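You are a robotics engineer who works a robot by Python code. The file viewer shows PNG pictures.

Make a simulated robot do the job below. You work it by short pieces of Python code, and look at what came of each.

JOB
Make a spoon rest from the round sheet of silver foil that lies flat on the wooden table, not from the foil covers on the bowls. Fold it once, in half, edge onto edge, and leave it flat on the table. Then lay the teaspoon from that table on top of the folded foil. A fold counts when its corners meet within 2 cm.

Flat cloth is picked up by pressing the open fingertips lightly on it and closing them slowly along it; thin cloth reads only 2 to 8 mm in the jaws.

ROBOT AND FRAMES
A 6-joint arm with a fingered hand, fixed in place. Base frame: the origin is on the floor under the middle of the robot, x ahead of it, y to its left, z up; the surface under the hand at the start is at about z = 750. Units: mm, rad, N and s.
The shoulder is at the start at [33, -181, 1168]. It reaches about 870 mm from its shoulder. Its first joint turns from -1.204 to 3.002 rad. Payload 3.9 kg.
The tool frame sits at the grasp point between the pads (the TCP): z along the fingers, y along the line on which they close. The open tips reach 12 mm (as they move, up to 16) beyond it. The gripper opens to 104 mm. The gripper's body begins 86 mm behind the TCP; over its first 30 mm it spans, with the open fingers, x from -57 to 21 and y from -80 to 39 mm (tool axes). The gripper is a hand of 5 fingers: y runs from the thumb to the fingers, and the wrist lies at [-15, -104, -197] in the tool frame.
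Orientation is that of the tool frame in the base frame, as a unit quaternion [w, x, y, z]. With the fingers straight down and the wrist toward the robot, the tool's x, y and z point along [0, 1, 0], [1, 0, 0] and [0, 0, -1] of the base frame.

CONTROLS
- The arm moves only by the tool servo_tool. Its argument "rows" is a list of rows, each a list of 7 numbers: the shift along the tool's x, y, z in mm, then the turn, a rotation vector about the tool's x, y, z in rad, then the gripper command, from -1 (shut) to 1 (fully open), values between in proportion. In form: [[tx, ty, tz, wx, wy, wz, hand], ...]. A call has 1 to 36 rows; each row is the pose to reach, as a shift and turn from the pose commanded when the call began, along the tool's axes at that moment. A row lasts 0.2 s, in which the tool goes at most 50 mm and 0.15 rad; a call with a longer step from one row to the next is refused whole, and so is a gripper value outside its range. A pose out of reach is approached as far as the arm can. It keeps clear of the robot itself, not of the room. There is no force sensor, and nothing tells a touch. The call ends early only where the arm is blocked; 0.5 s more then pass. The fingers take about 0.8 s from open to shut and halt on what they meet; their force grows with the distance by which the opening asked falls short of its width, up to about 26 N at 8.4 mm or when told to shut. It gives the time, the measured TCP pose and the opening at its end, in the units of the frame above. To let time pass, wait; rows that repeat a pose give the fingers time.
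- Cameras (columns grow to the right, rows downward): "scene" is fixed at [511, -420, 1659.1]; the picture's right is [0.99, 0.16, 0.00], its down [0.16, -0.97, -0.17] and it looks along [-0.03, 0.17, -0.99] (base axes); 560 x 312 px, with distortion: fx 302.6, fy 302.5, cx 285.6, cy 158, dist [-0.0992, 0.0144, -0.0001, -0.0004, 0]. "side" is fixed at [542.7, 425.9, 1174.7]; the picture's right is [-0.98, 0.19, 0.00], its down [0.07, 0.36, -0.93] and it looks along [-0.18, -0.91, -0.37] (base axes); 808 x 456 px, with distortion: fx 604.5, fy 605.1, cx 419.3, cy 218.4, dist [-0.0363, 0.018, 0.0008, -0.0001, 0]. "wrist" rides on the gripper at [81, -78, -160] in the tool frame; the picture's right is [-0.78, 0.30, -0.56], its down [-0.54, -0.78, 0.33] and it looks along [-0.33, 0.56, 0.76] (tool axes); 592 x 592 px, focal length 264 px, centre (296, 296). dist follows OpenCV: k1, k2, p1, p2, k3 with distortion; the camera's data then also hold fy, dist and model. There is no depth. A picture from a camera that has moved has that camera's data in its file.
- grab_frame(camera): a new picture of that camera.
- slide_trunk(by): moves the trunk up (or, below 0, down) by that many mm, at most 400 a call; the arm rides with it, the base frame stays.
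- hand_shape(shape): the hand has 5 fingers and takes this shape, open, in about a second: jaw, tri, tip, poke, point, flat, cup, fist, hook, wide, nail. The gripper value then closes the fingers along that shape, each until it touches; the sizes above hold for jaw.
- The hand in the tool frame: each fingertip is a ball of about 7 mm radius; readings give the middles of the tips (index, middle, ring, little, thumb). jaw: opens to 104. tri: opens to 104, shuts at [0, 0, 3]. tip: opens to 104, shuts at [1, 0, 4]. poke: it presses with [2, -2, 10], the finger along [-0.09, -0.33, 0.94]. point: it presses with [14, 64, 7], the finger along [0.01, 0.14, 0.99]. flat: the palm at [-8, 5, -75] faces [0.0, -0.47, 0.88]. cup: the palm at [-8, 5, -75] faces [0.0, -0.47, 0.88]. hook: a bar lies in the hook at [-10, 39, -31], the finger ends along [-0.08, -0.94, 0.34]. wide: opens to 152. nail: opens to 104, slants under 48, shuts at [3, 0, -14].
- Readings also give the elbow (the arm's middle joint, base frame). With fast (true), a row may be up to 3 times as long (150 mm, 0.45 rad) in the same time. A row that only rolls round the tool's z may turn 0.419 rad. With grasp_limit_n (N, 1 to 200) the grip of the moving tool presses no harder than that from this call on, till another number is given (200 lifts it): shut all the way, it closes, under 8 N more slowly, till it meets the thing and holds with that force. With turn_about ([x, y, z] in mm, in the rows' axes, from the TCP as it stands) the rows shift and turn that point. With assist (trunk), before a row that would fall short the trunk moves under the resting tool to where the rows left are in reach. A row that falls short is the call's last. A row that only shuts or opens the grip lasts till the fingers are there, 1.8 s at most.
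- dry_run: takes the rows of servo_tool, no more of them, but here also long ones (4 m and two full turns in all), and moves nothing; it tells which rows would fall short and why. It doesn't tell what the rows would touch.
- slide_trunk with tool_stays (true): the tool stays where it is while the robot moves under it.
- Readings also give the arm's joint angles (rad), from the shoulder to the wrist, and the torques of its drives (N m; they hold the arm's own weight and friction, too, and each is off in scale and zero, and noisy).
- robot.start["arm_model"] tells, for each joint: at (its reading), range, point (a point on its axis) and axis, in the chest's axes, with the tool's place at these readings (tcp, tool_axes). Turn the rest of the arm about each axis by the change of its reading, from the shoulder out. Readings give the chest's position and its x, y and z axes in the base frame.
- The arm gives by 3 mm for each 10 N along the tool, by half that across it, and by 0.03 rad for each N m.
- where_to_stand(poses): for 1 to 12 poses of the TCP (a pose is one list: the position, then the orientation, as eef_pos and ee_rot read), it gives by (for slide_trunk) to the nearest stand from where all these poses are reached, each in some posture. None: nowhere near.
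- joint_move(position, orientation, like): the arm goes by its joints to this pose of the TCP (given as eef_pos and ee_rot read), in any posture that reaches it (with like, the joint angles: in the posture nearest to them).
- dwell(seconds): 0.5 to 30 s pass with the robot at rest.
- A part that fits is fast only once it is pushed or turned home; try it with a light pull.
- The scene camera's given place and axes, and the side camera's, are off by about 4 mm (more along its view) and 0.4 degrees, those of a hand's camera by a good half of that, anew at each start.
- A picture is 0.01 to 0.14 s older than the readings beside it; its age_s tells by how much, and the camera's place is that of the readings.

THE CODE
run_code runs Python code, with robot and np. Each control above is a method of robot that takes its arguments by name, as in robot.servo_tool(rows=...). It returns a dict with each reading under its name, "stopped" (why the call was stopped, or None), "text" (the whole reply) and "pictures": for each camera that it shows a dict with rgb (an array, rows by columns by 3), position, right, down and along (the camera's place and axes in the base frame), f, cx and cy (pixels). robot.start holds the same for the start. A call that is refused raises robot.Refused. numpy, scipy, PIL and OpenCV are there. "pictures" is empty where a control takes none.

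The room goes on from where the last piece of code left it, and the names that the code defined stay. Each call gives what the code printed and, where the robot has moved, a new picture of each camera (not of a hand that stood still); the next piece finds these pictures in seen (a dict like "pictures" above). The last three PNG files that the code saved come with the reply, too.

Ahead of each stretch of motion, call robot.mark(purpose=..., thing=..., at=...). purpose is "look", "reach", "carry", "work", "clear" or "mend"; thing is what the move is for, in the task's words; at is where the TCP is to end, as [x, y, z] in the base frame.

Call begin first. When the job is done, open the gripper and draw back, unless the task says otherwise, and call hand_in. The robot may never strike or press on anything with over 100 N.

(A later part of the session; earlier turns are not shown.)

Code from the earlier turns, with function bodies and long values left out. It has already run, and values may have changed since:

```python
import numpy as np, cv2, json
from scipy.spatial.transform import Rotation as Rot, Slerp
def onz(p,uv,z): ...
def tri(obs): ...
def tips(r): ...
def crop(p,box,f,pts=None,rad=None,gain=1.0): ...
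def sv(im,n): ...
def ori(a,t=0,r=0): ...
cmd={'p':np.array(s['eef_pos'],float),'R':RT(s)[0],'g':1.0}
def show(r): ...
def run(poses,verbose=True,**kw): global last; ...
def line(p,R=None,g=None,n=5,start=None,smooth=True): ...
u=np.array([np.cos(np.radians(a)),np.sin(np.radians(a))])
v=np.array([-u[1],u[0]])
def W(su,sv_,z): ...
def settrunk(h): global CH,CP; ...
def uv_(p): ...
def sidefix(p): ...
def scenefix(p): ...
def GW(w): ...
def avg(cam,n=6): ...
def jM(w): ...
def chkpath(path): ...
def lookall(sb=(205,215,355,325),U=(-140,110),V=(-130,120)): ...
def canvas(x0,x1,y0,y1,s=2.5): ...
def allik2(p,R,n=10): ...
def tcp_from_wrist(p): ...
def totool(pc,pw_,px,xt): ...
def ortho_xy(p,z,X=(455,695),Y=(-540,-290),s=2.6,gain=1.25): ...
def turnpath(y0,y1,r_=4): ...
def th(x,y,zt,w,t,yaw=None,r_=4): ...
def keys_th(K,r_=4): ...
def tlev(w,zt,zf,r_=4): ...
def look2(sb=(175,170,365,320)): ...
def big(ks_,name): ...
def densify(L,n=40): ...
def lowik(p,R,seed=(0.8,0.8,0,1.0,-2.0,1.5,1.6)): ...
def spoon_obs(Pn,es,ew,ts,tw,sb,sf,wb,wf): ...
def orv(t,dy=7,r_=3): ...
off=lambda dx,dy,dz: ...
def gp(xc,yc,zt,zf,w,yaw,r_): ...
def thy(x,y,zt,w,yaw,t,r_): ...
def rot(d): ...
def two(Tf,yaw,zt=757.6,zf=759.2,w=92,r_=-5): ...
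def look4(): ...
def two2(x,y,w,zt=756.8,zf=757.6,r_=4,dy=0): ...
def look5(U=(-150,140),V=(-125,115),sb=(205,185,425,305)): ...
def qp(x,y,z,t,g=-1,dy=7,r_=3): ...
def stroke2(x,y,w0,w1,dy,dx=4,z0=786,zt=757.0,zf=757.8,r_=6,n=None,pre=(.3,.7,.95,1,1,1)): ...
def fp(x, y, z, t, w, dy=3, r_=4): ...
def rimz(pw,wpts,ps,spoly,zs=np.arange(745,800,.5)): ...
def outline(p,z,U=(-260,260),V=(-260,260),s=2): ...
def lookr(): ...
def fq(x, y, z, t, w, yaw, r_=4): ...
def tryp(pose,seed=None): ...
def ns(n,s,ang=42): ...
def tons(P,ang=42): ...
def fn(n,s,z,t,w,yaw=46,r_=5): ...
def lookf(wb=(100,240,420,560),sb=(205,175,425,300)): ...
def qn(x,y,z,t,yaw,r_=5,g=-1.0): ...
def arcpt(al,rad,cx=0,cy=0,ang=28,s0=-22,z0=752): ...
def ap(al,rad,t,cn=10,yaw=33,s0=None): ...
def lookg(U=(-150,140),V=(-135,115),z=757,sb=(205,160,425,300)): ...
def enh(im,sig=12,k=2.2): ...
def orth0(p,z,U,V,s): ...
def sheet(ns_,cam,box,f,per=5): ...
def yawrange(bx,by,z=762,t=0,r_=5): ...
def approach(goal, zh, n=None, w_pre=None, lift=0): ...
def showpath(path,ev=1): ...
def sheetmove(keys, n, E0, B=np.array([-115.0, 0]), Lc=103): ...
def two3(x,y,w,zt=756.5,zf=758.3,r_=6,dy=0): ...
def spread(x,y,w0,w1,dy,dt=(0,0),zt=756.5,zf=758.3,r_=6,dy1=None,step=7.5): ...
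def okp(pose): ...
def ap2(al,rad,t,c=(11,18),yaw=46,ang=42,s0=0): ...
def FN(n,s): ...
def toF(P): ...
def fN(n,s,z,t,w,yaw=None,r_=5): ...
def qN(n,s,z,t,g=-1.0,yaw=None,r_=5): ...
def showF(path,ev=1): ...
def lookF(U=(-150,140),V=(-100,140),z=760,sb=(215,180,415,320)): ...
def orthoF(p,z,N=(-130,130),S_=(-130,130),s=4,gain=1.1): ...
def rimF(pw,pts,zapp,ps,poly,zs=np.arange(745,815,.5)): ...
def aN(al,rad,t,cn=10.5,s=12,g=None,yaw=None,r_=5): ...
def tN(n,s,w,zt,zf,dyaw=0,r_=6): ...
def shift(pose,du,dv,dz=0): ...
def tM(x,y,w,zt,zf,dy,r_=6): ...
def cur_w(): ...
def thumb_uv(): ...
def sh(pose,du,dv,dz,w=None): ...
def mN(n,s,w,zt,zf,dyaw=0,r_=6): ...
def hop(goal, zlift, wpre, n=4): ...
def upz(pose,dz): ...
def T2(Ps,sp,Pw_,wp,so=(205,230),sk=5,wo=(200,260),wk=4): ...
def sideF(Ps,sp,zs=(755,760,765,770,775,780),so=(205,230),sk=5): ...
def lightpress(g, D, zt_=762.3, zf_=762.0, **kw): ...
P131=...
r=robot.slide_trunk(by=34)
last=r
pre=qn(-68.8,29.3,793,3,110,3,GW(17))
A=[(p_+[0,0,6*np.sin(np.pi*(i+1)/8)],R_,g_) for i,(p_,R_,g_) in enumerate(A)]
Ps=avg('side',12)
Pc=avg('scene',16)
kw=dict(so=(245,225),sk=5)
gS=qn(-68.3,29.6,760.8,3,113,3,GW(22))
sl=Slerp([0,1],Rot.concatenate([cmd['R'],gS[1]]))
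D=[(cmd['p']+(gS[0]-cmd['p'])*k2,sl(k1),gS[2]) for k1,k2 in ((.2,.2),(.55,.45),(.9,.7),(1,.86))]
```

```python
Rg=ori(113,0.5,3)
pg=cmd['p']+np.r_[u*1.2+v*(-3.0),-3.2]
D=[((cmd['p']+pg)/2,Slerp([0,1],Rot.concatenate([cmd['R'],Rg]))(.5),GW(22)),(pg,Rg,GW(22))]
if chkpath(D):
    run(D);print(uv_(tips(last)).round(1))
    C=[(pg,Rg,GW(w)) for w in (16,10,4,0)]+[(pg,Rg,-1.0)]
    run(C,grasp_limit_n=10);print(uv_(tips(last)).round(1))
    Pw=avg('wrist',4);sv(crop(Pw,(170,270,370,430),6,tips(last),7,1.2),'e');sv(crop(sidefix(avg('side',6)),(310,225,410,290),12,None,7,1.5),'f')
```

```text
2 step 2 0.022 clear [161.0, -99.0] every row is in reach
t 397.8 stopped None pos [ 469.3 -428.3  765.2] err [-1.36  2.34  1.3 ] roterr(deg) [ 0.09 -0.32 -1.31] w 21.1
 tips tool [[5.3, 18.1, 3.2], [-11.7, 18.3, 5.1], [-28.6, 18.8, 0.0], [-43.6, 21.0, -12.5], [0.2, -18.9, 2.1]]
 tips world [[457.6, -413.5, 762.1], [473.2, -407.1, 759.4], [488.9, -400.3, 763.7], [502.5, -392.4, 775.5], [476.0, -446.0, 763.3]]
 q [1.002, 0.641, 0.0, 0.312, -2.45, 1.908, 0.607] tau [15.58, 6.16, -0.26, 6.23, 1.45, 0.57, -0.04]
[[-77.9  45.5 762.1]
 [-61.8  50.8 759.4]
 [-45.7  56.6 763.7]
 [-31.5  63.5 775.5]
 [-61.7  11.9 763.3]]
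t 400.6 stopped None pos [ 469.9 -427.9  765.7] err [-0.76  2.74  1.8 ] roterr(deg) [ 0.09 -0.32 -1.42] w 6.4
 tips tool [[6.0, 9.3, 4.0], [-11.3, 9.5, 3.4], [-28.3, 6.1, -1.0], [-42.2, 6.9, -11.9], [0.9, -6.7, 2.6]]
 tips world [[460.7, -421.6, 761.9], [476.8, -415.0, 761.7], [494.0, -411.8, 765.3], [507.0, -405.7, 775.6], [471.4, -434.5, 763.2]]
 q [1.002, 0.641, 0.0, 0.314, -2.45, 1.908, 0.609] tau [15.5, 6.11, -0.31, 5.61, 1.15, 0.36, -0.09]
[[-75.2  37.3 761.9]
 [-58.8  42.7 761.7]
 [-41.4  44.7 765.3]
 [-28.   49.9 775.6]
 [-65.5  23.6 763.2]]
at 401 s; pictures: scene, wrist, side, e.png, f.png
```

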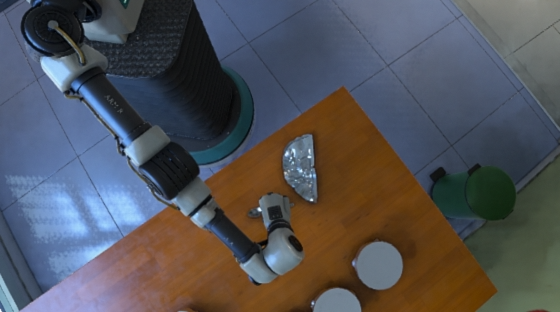

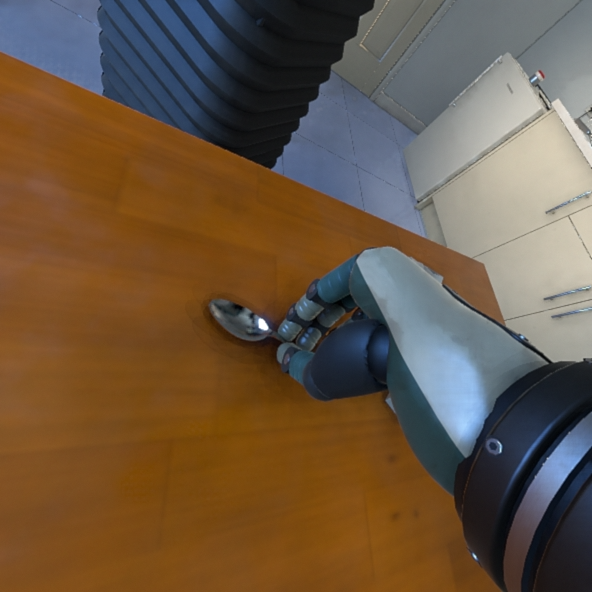

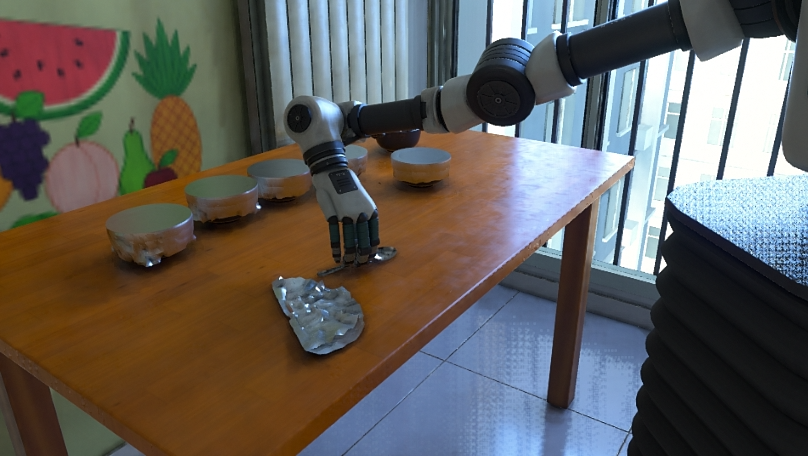

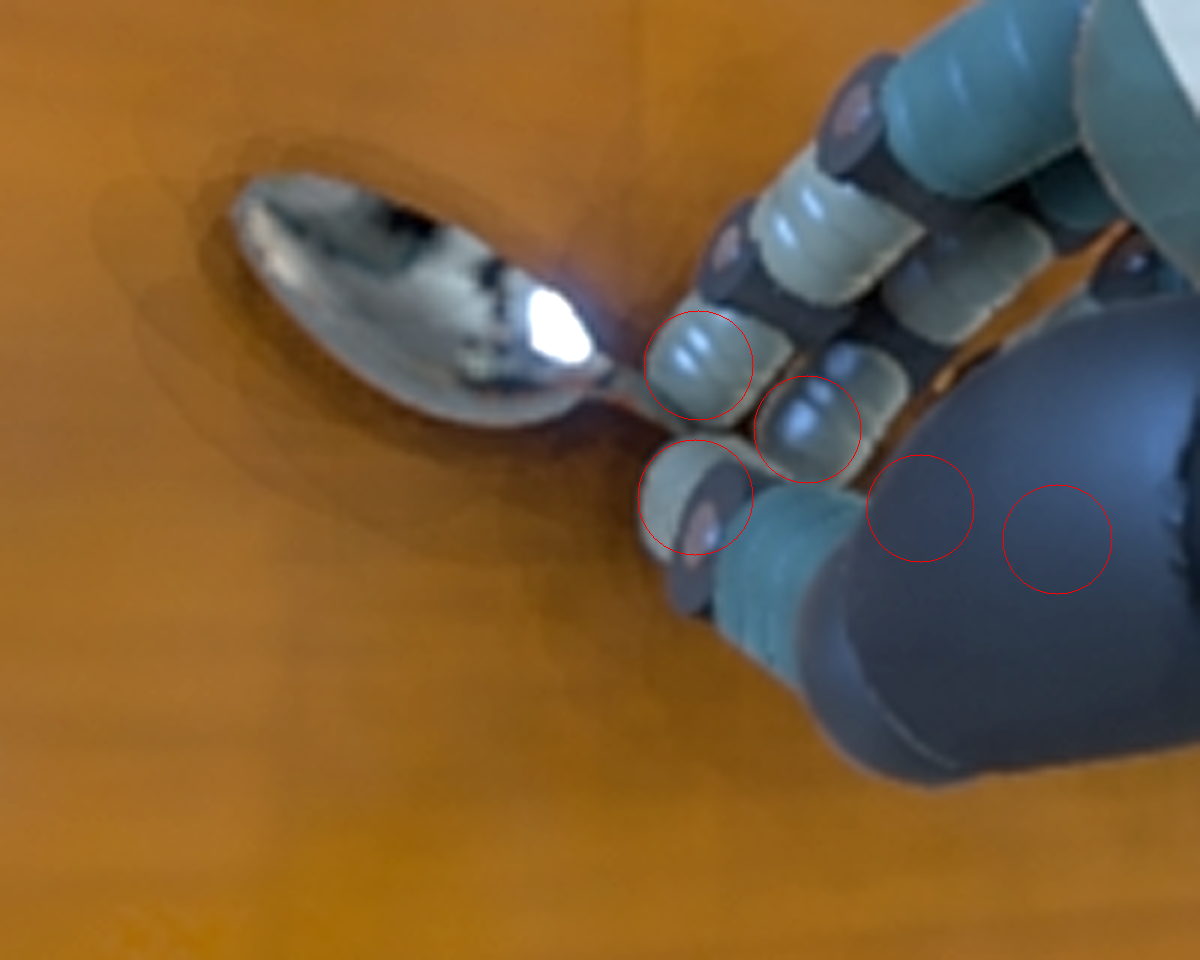

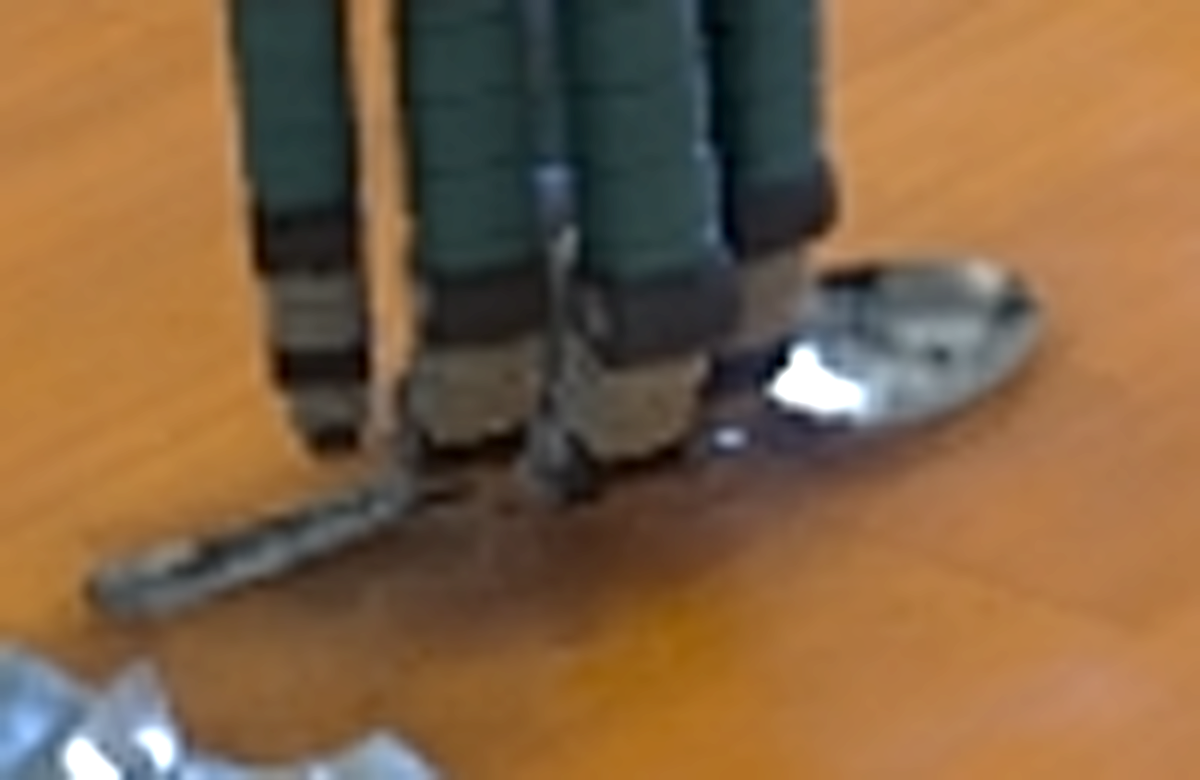

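```python
p0,Ra=cmd['p'].copy(),cmd['R']
A=[(p0+[0,0,dz],ori(113-dy_,.5,3),-1.0) for dz,dy_ in ((3,0),(9,0),(17,1),(25,4),(31,8))]
if chkpath(A):
    robot.mark(purpose='carry',thing='teaspoon',at=W(*FN(-42,0),770).tolist())
    run(A,grasp_limit_n=10);print(uv_(tips(last)).round(1))
    P134={c:avg(c,5) for c in ('wrist','side','scene')}
    sv(crop(P134['wrist'],(170,270,370,430),6,tips(last),7,1.2),'e');sv(crop(sidefix(P134['side']),(305,210,410,290),12,None,7,1.5),'f')
```

```text
5 step 8 0.07 clear [-99.0, 178.0, 180.0] every row is in reach
t 402.1 stopped None pos [ 468.8 -428.5  794.7] err [-1.86  2.14 -0.2 ] roterr(deg) [-0.01 -0.4  -1.31] w 0.1
 tips tool [[6.0, 5.3, 3.8], [-10.9, 3.2, 4.2], [-28.1, 2.8, 1.1], [-41.9, 6.5, -12.0], [-0.1, -2.6, 1.9]]
 tips world [[461.6, -424.8, 791.1], [478.4, -422.9, 790.0], [495.4, -419.2, 792.3], [508.4, -412.1, 804.7], [469.4, -431.0, 792.8]]
 q [0.894, 0.686, 0.0, 0.541, -2.267, 1.969, 0.84] tau [15.51, 7.23, -0.33, 5.62, 1.45, 0.37, -0.13]
[[-74.7  34.  791.1]
 [-57.7  34.7 790. ]
 [-40.5  37.3 792.3]
 [-27.   43.5 804.7]
 [-67.2  27.2 792.8]]
at 402 s; pictures: scene, wrist, side, e.png, f.png
```

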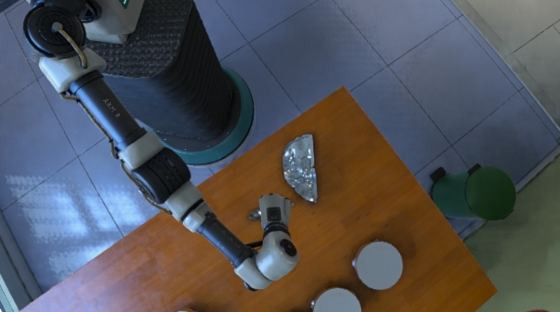

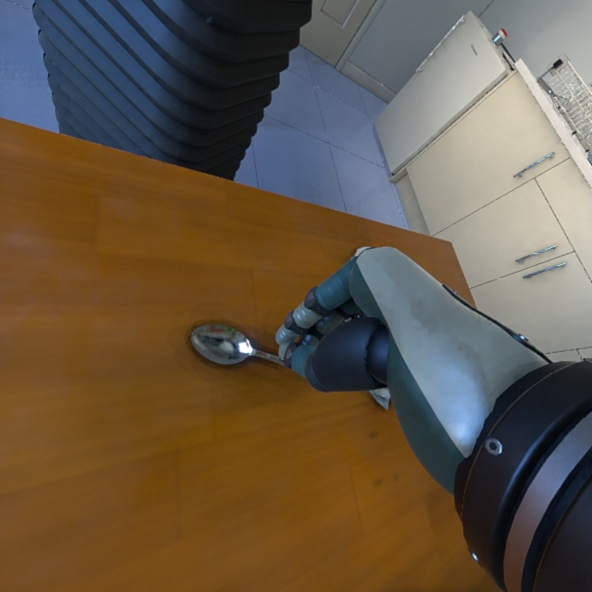

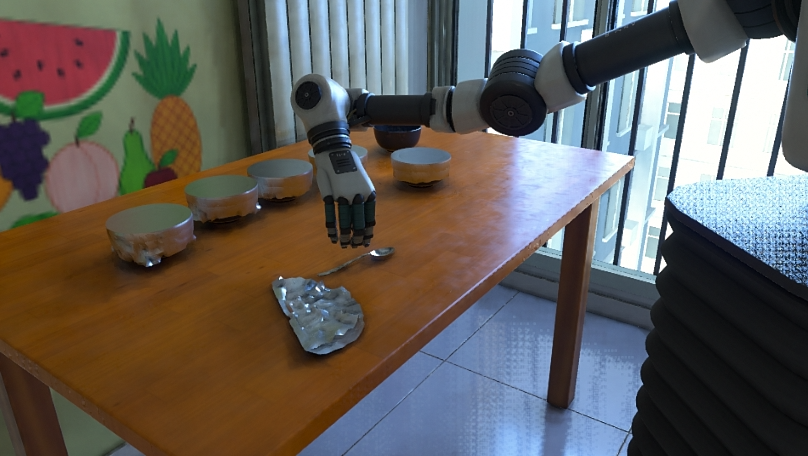

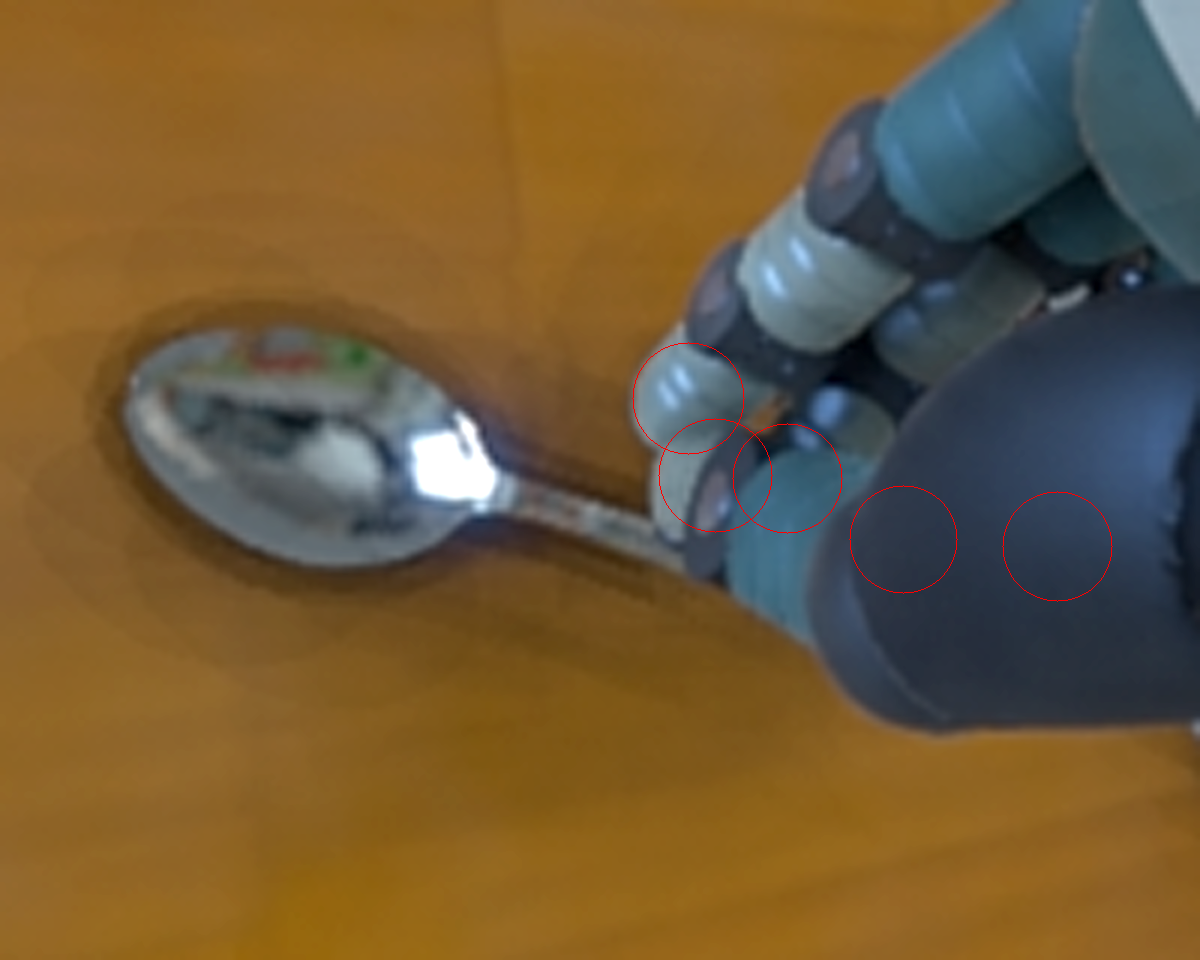

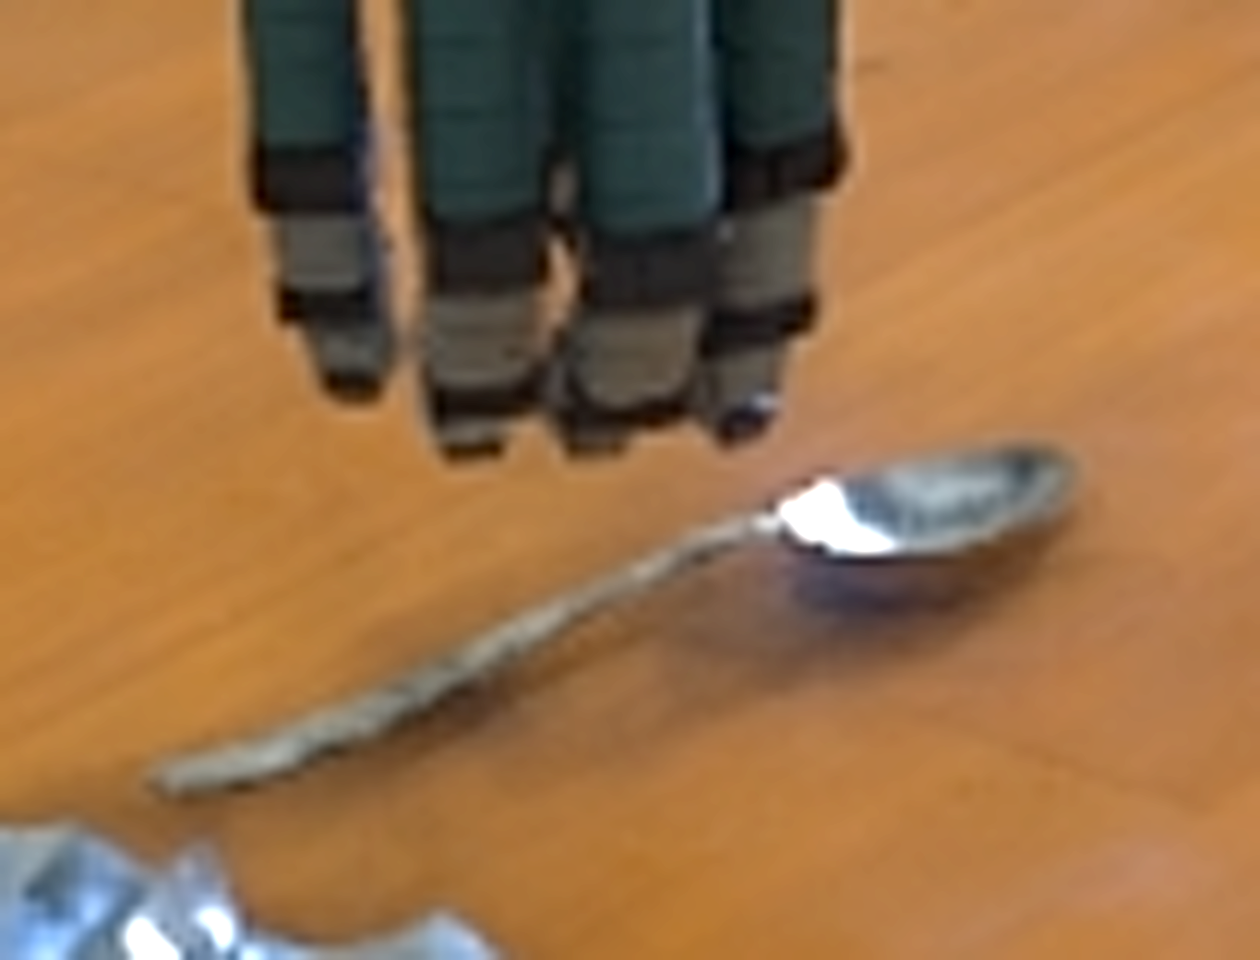

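```python
Ps=avg('side',12);Pw=avg('wrist',6);sf=sidefix(Ps)
def sp_(p): return (305+p[0]/12-.5,210+p[1]/12-.5)
def wp_(p): return (170+p[0]/6-.5,270+p[1]/6-.5)
for s_,w_ in (((1078,468),(125,395)),((775,522),(510,490))):
    X,e=tri([(sf,[sp_(s_)]),(Pw,[wp_(w_)])]);print(uv_(X).round(1),e)
# handle line: vertical plane through neck and end
print('end',[uv_(onz(sf,[sp_((152,780))],z)).round(1) for z in (752,755,758)])
for w_ in ((510,490),(590,517),(660,543)): print([uv_(onz(Pw,[wp_(w_)],z)).round(1).tolist() for z in (757,760,763)])
for s_ in ((720,538),(640,572),(560,610),(480,655),(400,703),(300,750)): print(s_,[uv_(onz(sf,[sp_(s_)],z))[0].round(1).tolist() for z in (754,757,760,763)])
```

```text
[[-126.     3.5  757.7]] [0.0, 0.0]
[[-80.8  21.8 763.6]] [0.2, 0.2]
end [array([[  4.6,  52.1, 752. ]]), array([[  5.,  58., 755.]]), array([[  5.4,  63.8, 758. ]])]
[[[-79.1, 24.4, 757.0]], [[-79.8, 23.2, 760.0]], [[-80.5, 21.9, 763.0]]]
[[[-67.4, 28.4, 757.0]], [[-68.3, 27.2, 760.0]], [[-69.2, 25.9, 763.0]]]
[[[-56.6, 31.9, 757.0]], [[-57.6, 30.5, 760.0]], [[-58.7, 29.2, 763.0]]]
(720, 538) [[-76.4, 5.0, 754.0], [-75.4, 11.2, 757.0], [-74.3, 17.4, 760.0], [-73.3, 23.6, 763.0]]
(640, 572) [[-64.2, 12.6, 754.0], [-63.3, 18.7, 757.0], [-62.4, 24.9, 760.0], [-61.5, 31.1, 763.0]]
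(560, 610) [[-52.2, 21.2, 754.0], [-51.3, 27.3, 757.0], [-50.5, 33.4, 760.0], [-49.6, 39.5, 763.0]]
(480, 655) [[-40.1, 31.7, 754.0], [-39.3, 37.7, 757.0], [-38.5, 43.7, 760.0], [-37.8, 49.8, 763.0]]
(400, 703) [[-28.1, 42.7, 754.0], [-27.5, 48.7, 757.0], [-26.8, 54.6, 760.0], [-26.1, 60.6, 763.0]]
(300, 750) [[-14.1, 52.6, 754.0], [-13.5, 58.4, 757.0], [-13.0, 64.3, 760.0], [-12.4, 70.2, 763.0]]
at 402 s; pictures: none, as the robot has not moved
```

```python
for tr in (10,-3,-12):
  settrunk(tr)
  for yw,t,r_ in ((112,-2,4),(108,-2,4),(105,-2,5),(105,-4,4)):
        o=[]
        for z in (759,775,790):
            ps_=qn(-66.5,27.5,z,t,yw,r_);q,e=lowik(ps_[0],ps_[1]);o.append((round(float(e),1),np.round(q[3:6],2).tolist()))
        print(tr,yw,t,r_,o)
settrunk(10)
```

```text
10 112 -2 4 [(10.9, [0.07, -2.55, 1.82]), (7.4, [0.07, -2.57, 1.85]), (4.2, [0.07, -2.58, 1.89])]
10 108 -2 4 [(9.2, [0.06, -2.51, 1.8]), (5.6, [0.07, -2.52, 1.84]), (2.4, [0.07, -2.54, 1.87])]
10 105 -2 5 [(9.2, [0.06, -2.49, 1.79]), (5.6, [0.06, -2.51, 1.83]), (2.4, [0.06, -2.52, 1.86])]
10 105 -4 4 [(11.9, [0.06, -2.46, 1.8]), (8.2, [0.06, -2.47, 1.83]), (5.0, [0.06, -2.49, 1.87])]
-3 112 -2 4 [(5.5, [0.07, -2.56, 1.86]), (2.0, [0.07, -2.58, 1.89]), (0.0, [0.2, -2.53, 1.97])]
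-3 108 -2 4 [(3.7, [0.07, -2.52, 1.84]), (0.3, [0.07, -2.54, 1.87]), (0.0, [0.28, -2.44, 1.98])]
-3 105 -2 5 [(3.7, [0.06, -2.5, 1.83]), (0.2, [0.06, -2.52, 1.87]), (0.0, [0.28, -2.42, 1.97])]
-3 105 -4 4 [(6.4, [0.06, -2.47, 1.84]), (2.9, [0.06, -2.48, 1.87]), (0.0, [0.1, -2.48, 1.92])]
-12 112 -2 4 [(1.7, [0.07, -2.57, 1.88]), (0.0, [0.23, -2.51, 1.98]), (3.0, [0.23, -2.52, 2.01])]
-12 108 -2 4 [(0.0, [0.09, -2.52, 1.87]), (0.0, [0.3, -2.42, 1.98]), (3.0, [0.3, -2.43, 2.01])]
-12 105 -2 5 [(0.0, [0.08, -2.5, 1.86]), (0.0, [0.3, -2.41, 1.97]), (1.6, [0.35, -2.39, 2.01])]
-12 105 -4 4 [(2.7, [0.06, -2.48, 1.86]), (0.0, [0.16, -2.44, 1.94]), (0.0, [0.3, -2.37, 2.01])]
at 402 s; pictures: none, as the robot has not moved
```

```python
Rg=ori(111,0,2.5)
E=np.array([-1.1,2.5,1.2])
pg=W(-66.8,27.6,759.7)-Rg.apply([0,0.6,3.4])-E
print(okp((pg,Rg,0)))
p0=cmd['p'].copy();sl=Slerp([0,1],Rot.concatenate([cmd['R'],Rg]))
D=[(p0+(pg-p0)*np.array([k1,k1,k2]),sl(k1),GW(w)) for k1,k2,w in ((.2,.05,10),(.5,.15,20),(.85,.38,20),(1,.64,20),(1,.86,20),(1,.95,20))]
if chkpath(D+[(pg,Rg,GW(20))]):
    robot.mark(purpose='mend',thing='teaspoon',at=pg.tolist())
    run(D,grasp_limit_n=200);print(uv_(tips(last)).round(1))
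    Pw=avg('wrist',4);sv(crop(Pw,(170,270,370,430),6,tips(last),7,1.2),'e')
```

```text
(5.1, np.float64(0.07), 0.03, 157)
7 step 9 0.037 clear [179.0, -99.0, -99.0, -99.0] every row is in reach
t 404.3 stopped None pos [ 468.8 -430.8  763.8] err [-2.5   2.85  0.25] roterr(deg) [ 0.29 -0.47 -1.08] w 19.0
 tips tool [[6.5, 16.4, 3.8], [-11.2, 16.8, 3.5], [-27.0, 18.3, -0.5], [-41.9, 19.2, -11.3], [0.2, -17.8, 2.9]]
 tips world [[457.0, -417.6, 760.3], [473.5, -411.2, 760.0], [488.0, -404.4, 763.4], [502.0, -398.4, 773.7], [474.6, -447.6, 760.9]]
 q [1.005, 0.649, 0.0, 0.284, -2.428, 1.888, 0.609] tau [15.6, 6.42, -0.29, 6.14, 1.47, 0.55, -0.05]
[[-78.7  41.5 760.3]
 [-61.8  46.7 760. ]
 [-46.9  52.5 763.4]
 [-32.5  57.6 773.7]
 [-63.3  10.3 760.9]]
at 404 s; pictures: scene, wrist, side, e.png
```

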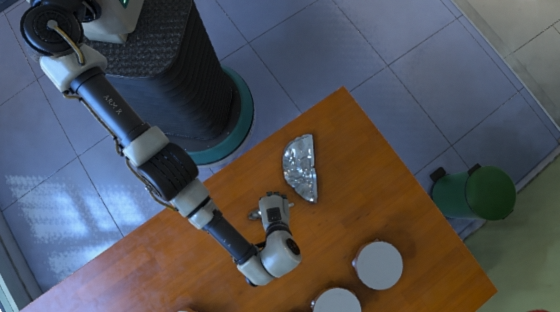

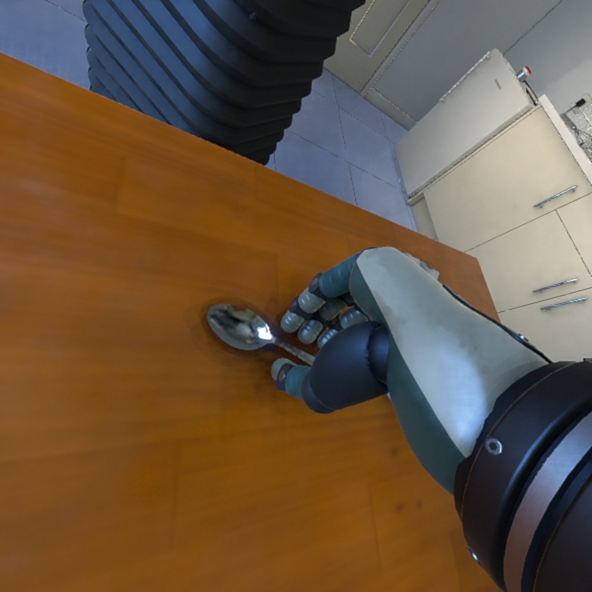

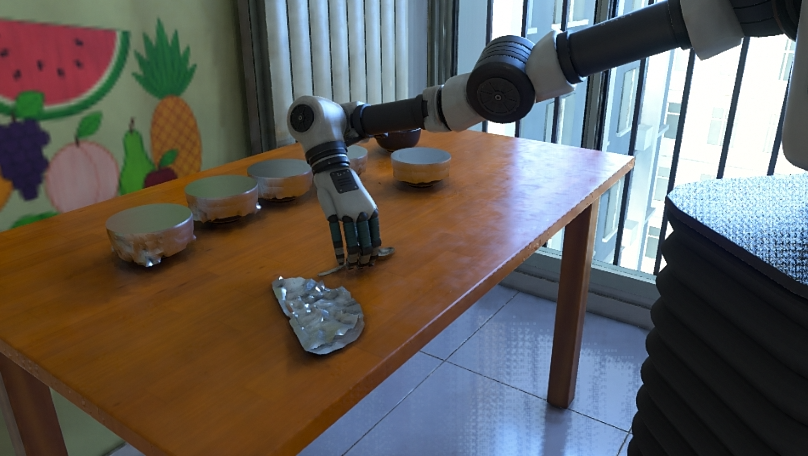

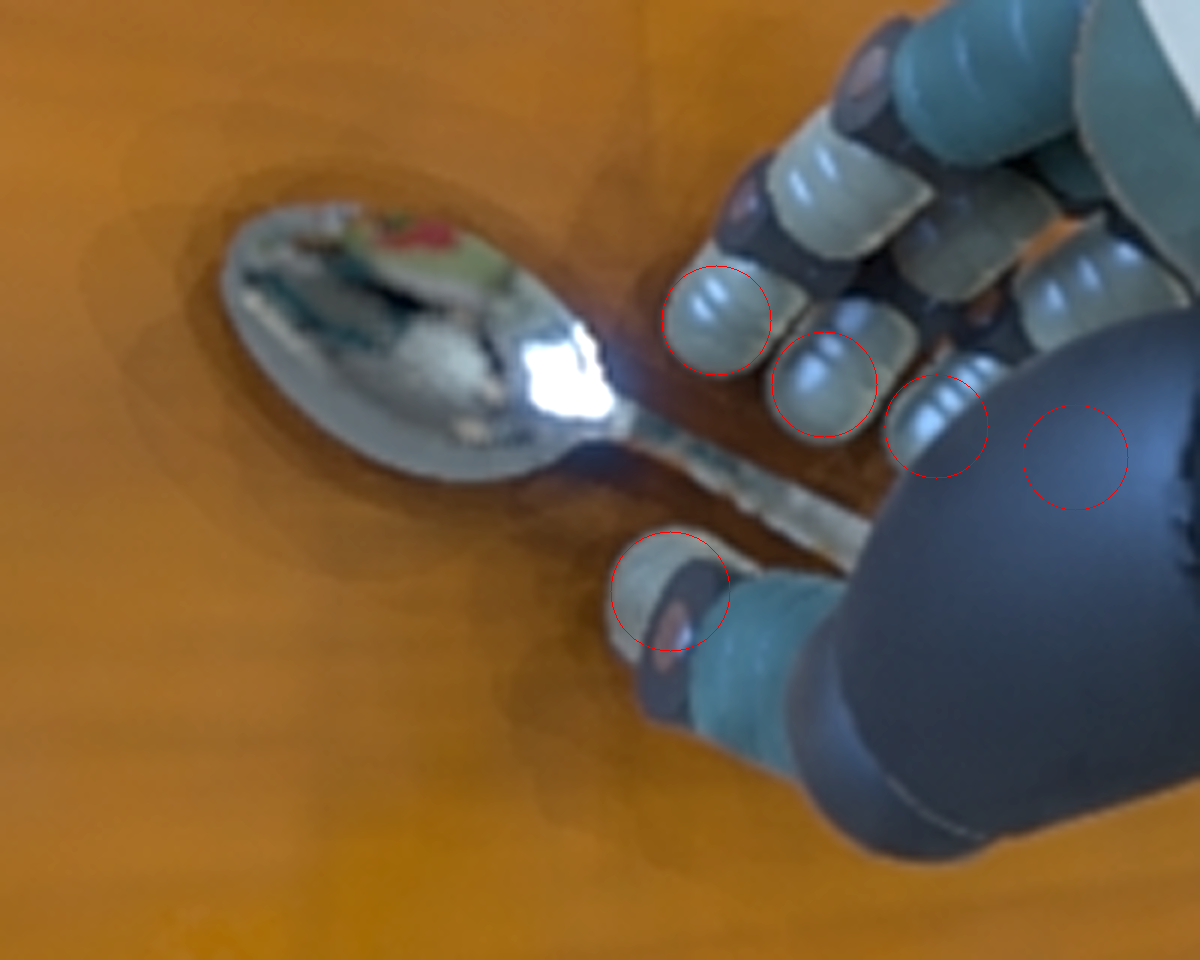

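```python
pg=cmd['p']+[0,0,-1.8]
if chkpath([(pg,Rg,GW(20))]):
    run([(pg,Rg,GW(20))]+[(pg,Rg,GW(w)) for w in (15,10,5,0)]+[(pg,Rg,-1.0)],grasp_limit_n=10);print(uv_(tips(last)).round(1))
    Pw=avg('wrist',4);sv(crop(Pw,(170,270,370,430),6,tips(last),7,1.2),'e');sv(crop(sidefix(avg('side',6)),(305,210,410,290),12,None,7,1.5),'f')
```

```text
1 step 2 0.0 clear [-99, -99] every row is in reach
t 406.7 stopped None pos [ 469.  -431.4  761.1] err [-2.3   2.25 -0.65] roterr(deg) [ 0.29 -0.47 -1.08] w 0.0
 tips tool [[6.6, 7.0, 3.4], [-12.4, 6.4, 3.8], [-27.4, 3.9, -0.1], [-42.9, 5.2, -11.9], [-0.3, -5.4, 3.6]]
 tips world [[460.3, -427.1, 757.9], [478.3, -421.2, 756.9], [493.4, -418.4, 760.3], [507.9, -411.8, 771.5], [471.0, -436.4, 757.5]]
 q [1.016, 0.649, 0.0, 0.262, -2.436, 1.878, 0.599] tau [16.06, 6.15, -0.33, 5.89, 1.37, 0.52, -0.08]
[[-76.1  31.8 757.9]
 [-57.7  36.4 756.9]
 [-42.4  38.2 760.3]
 [-27.5  43.8 771.5]
 [-66.   21.8 757.5]]
at 407 s; pictures: scene, wrist, side, e.png, f.png
```

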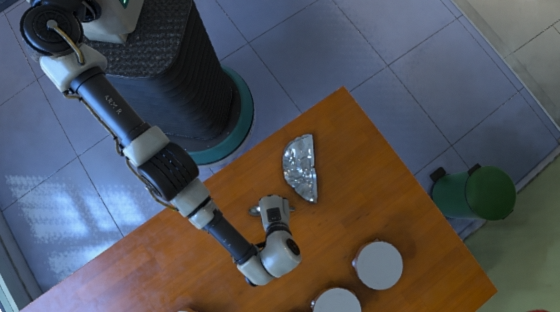

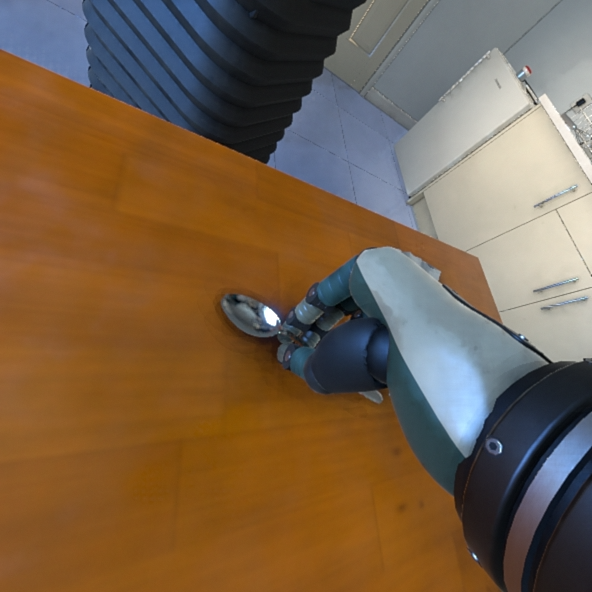

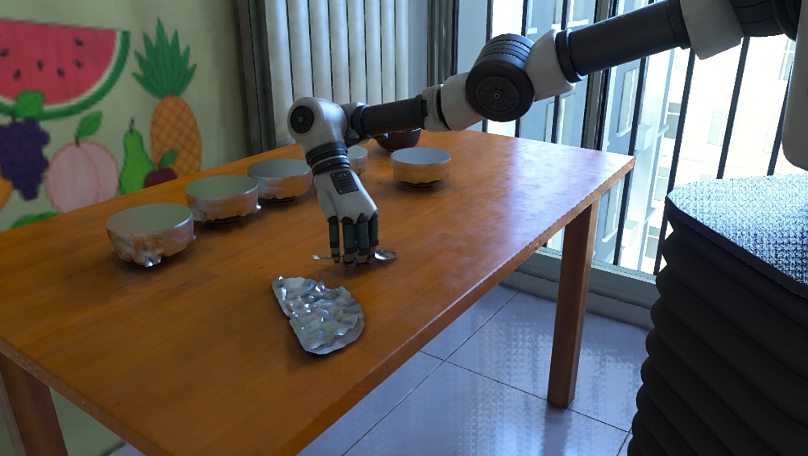

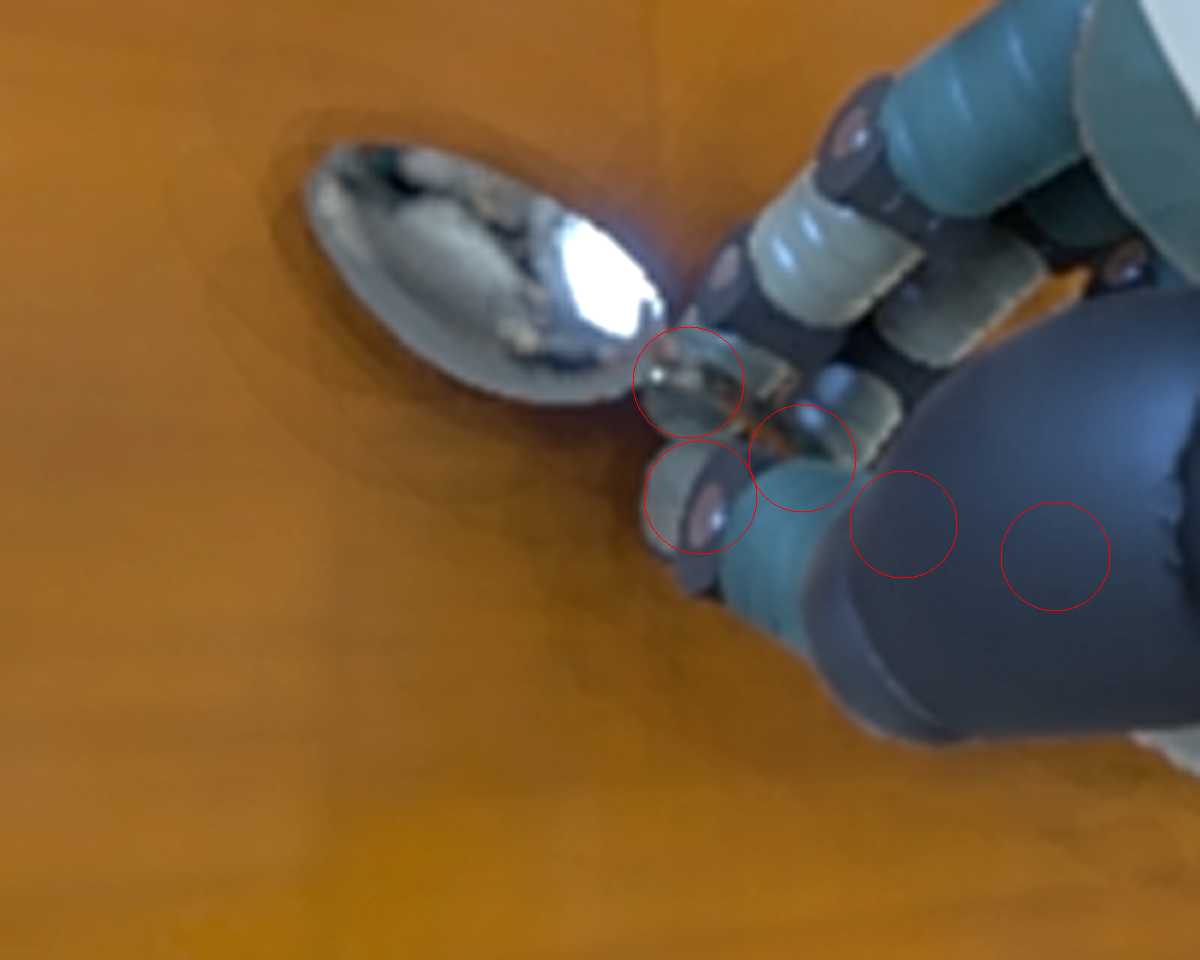

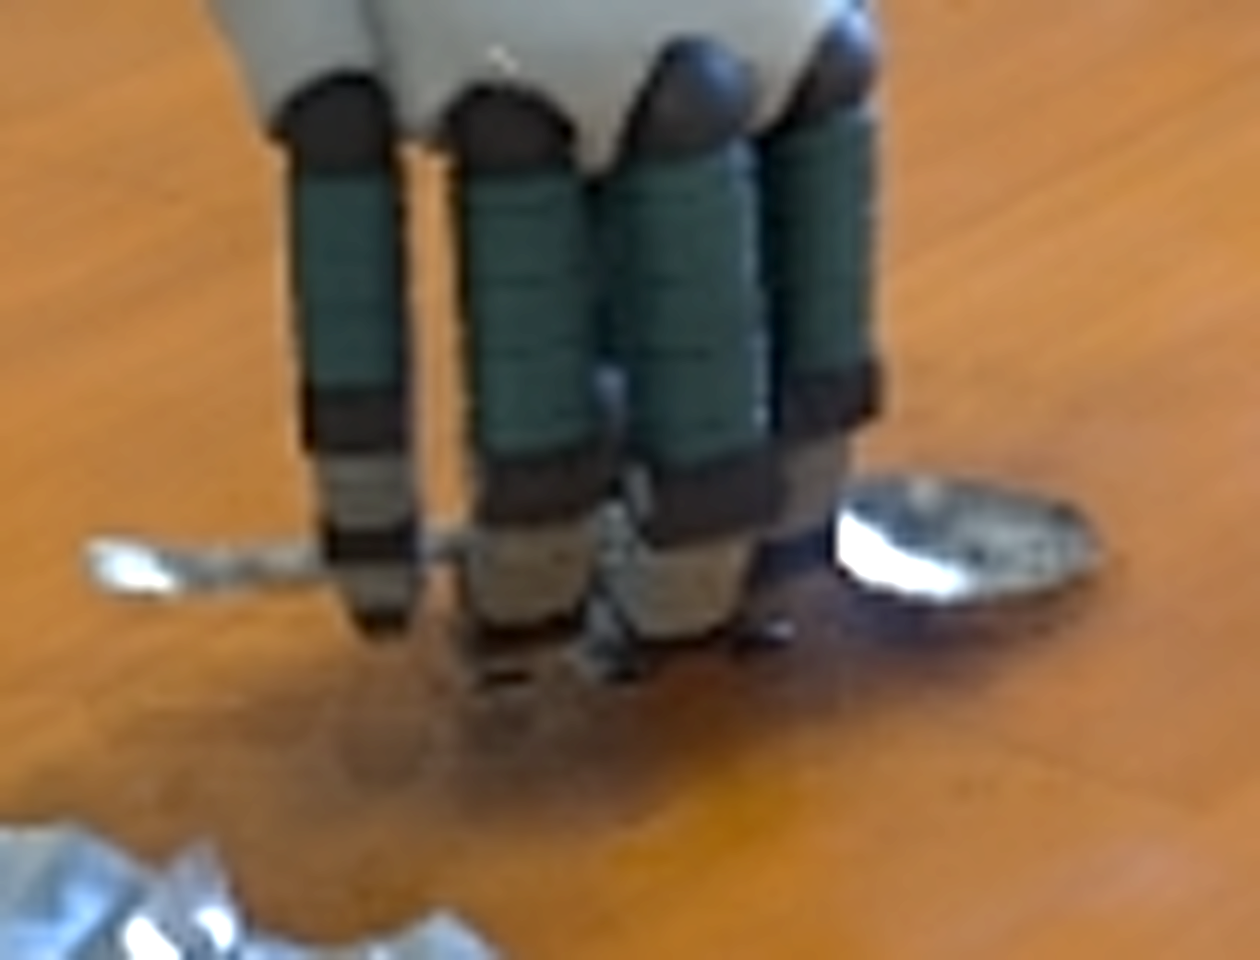

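```python
p0=cmd['p'].copy()
A=[(p0+[0,0,dz],ori(111-dy_,0,2.5),-1.0) for dz,dy_ in ((2,0),(6,0),(12,0),(19,1),(26,3),(31,5))]
if chkpath(A):
    robot.mark(purpose='carry',thing='teaspoon',at=W(*FN(-42,0),770).tolist())
    run(A,grasp_limit_n=10);print(uv_(tips(last)).round(1))
    P135={c:avg(c,5) for c in ('wrist','side','scene')}
    sv(crop(P135['wrist'],(190,260,410,430),6,tips(last),7,1.2),'e');sv(crop(sidefix(P135['side']),(300,205,410,290),12,None,7,1.5),'f')
```

```text
6 step 7 0.035 clear [-99.0, 172.0, 178.0] every row is in reach
t 408.8 stopped None pos [ 468.8 -431.7  793.8] err [-2.5   1.95  1.05] roterr(deg) [ 0.36 -0.25 -1.17] w 0.0
 tips tool [[6.5, 6.1, 3.7], [-11.1, 3.8, 3.5], [-27.2, 1.1, -0.2], [-43.1, 2.9, -12.3], [-0.5, -1.6, 1.3]]
 tips world [[460.8, -427.5, 790.4], [478.4, -425.2, 789.9], [494.8, -423.7, 793.0], [510.2, -417.8, 804.5], [469.6, -433.1, 792.5]]
 q [0.911, 0.686, 0.0, 0.499, -2.279, 1.965, 0.794] tau [15.82, 6.65, -0.43, 5.67, 1.38, 0.36, -0.11]
[[-75.6  31.4 790.4]
 [-57.9  32.4 789.9]
 [-41.4  32.8 793. ]
 [-25.7  37.6 804.5]
 [-67.2  25.1 792.5]]
at 409 s; pictures: scene, wrist, side, e.png, f.png
```

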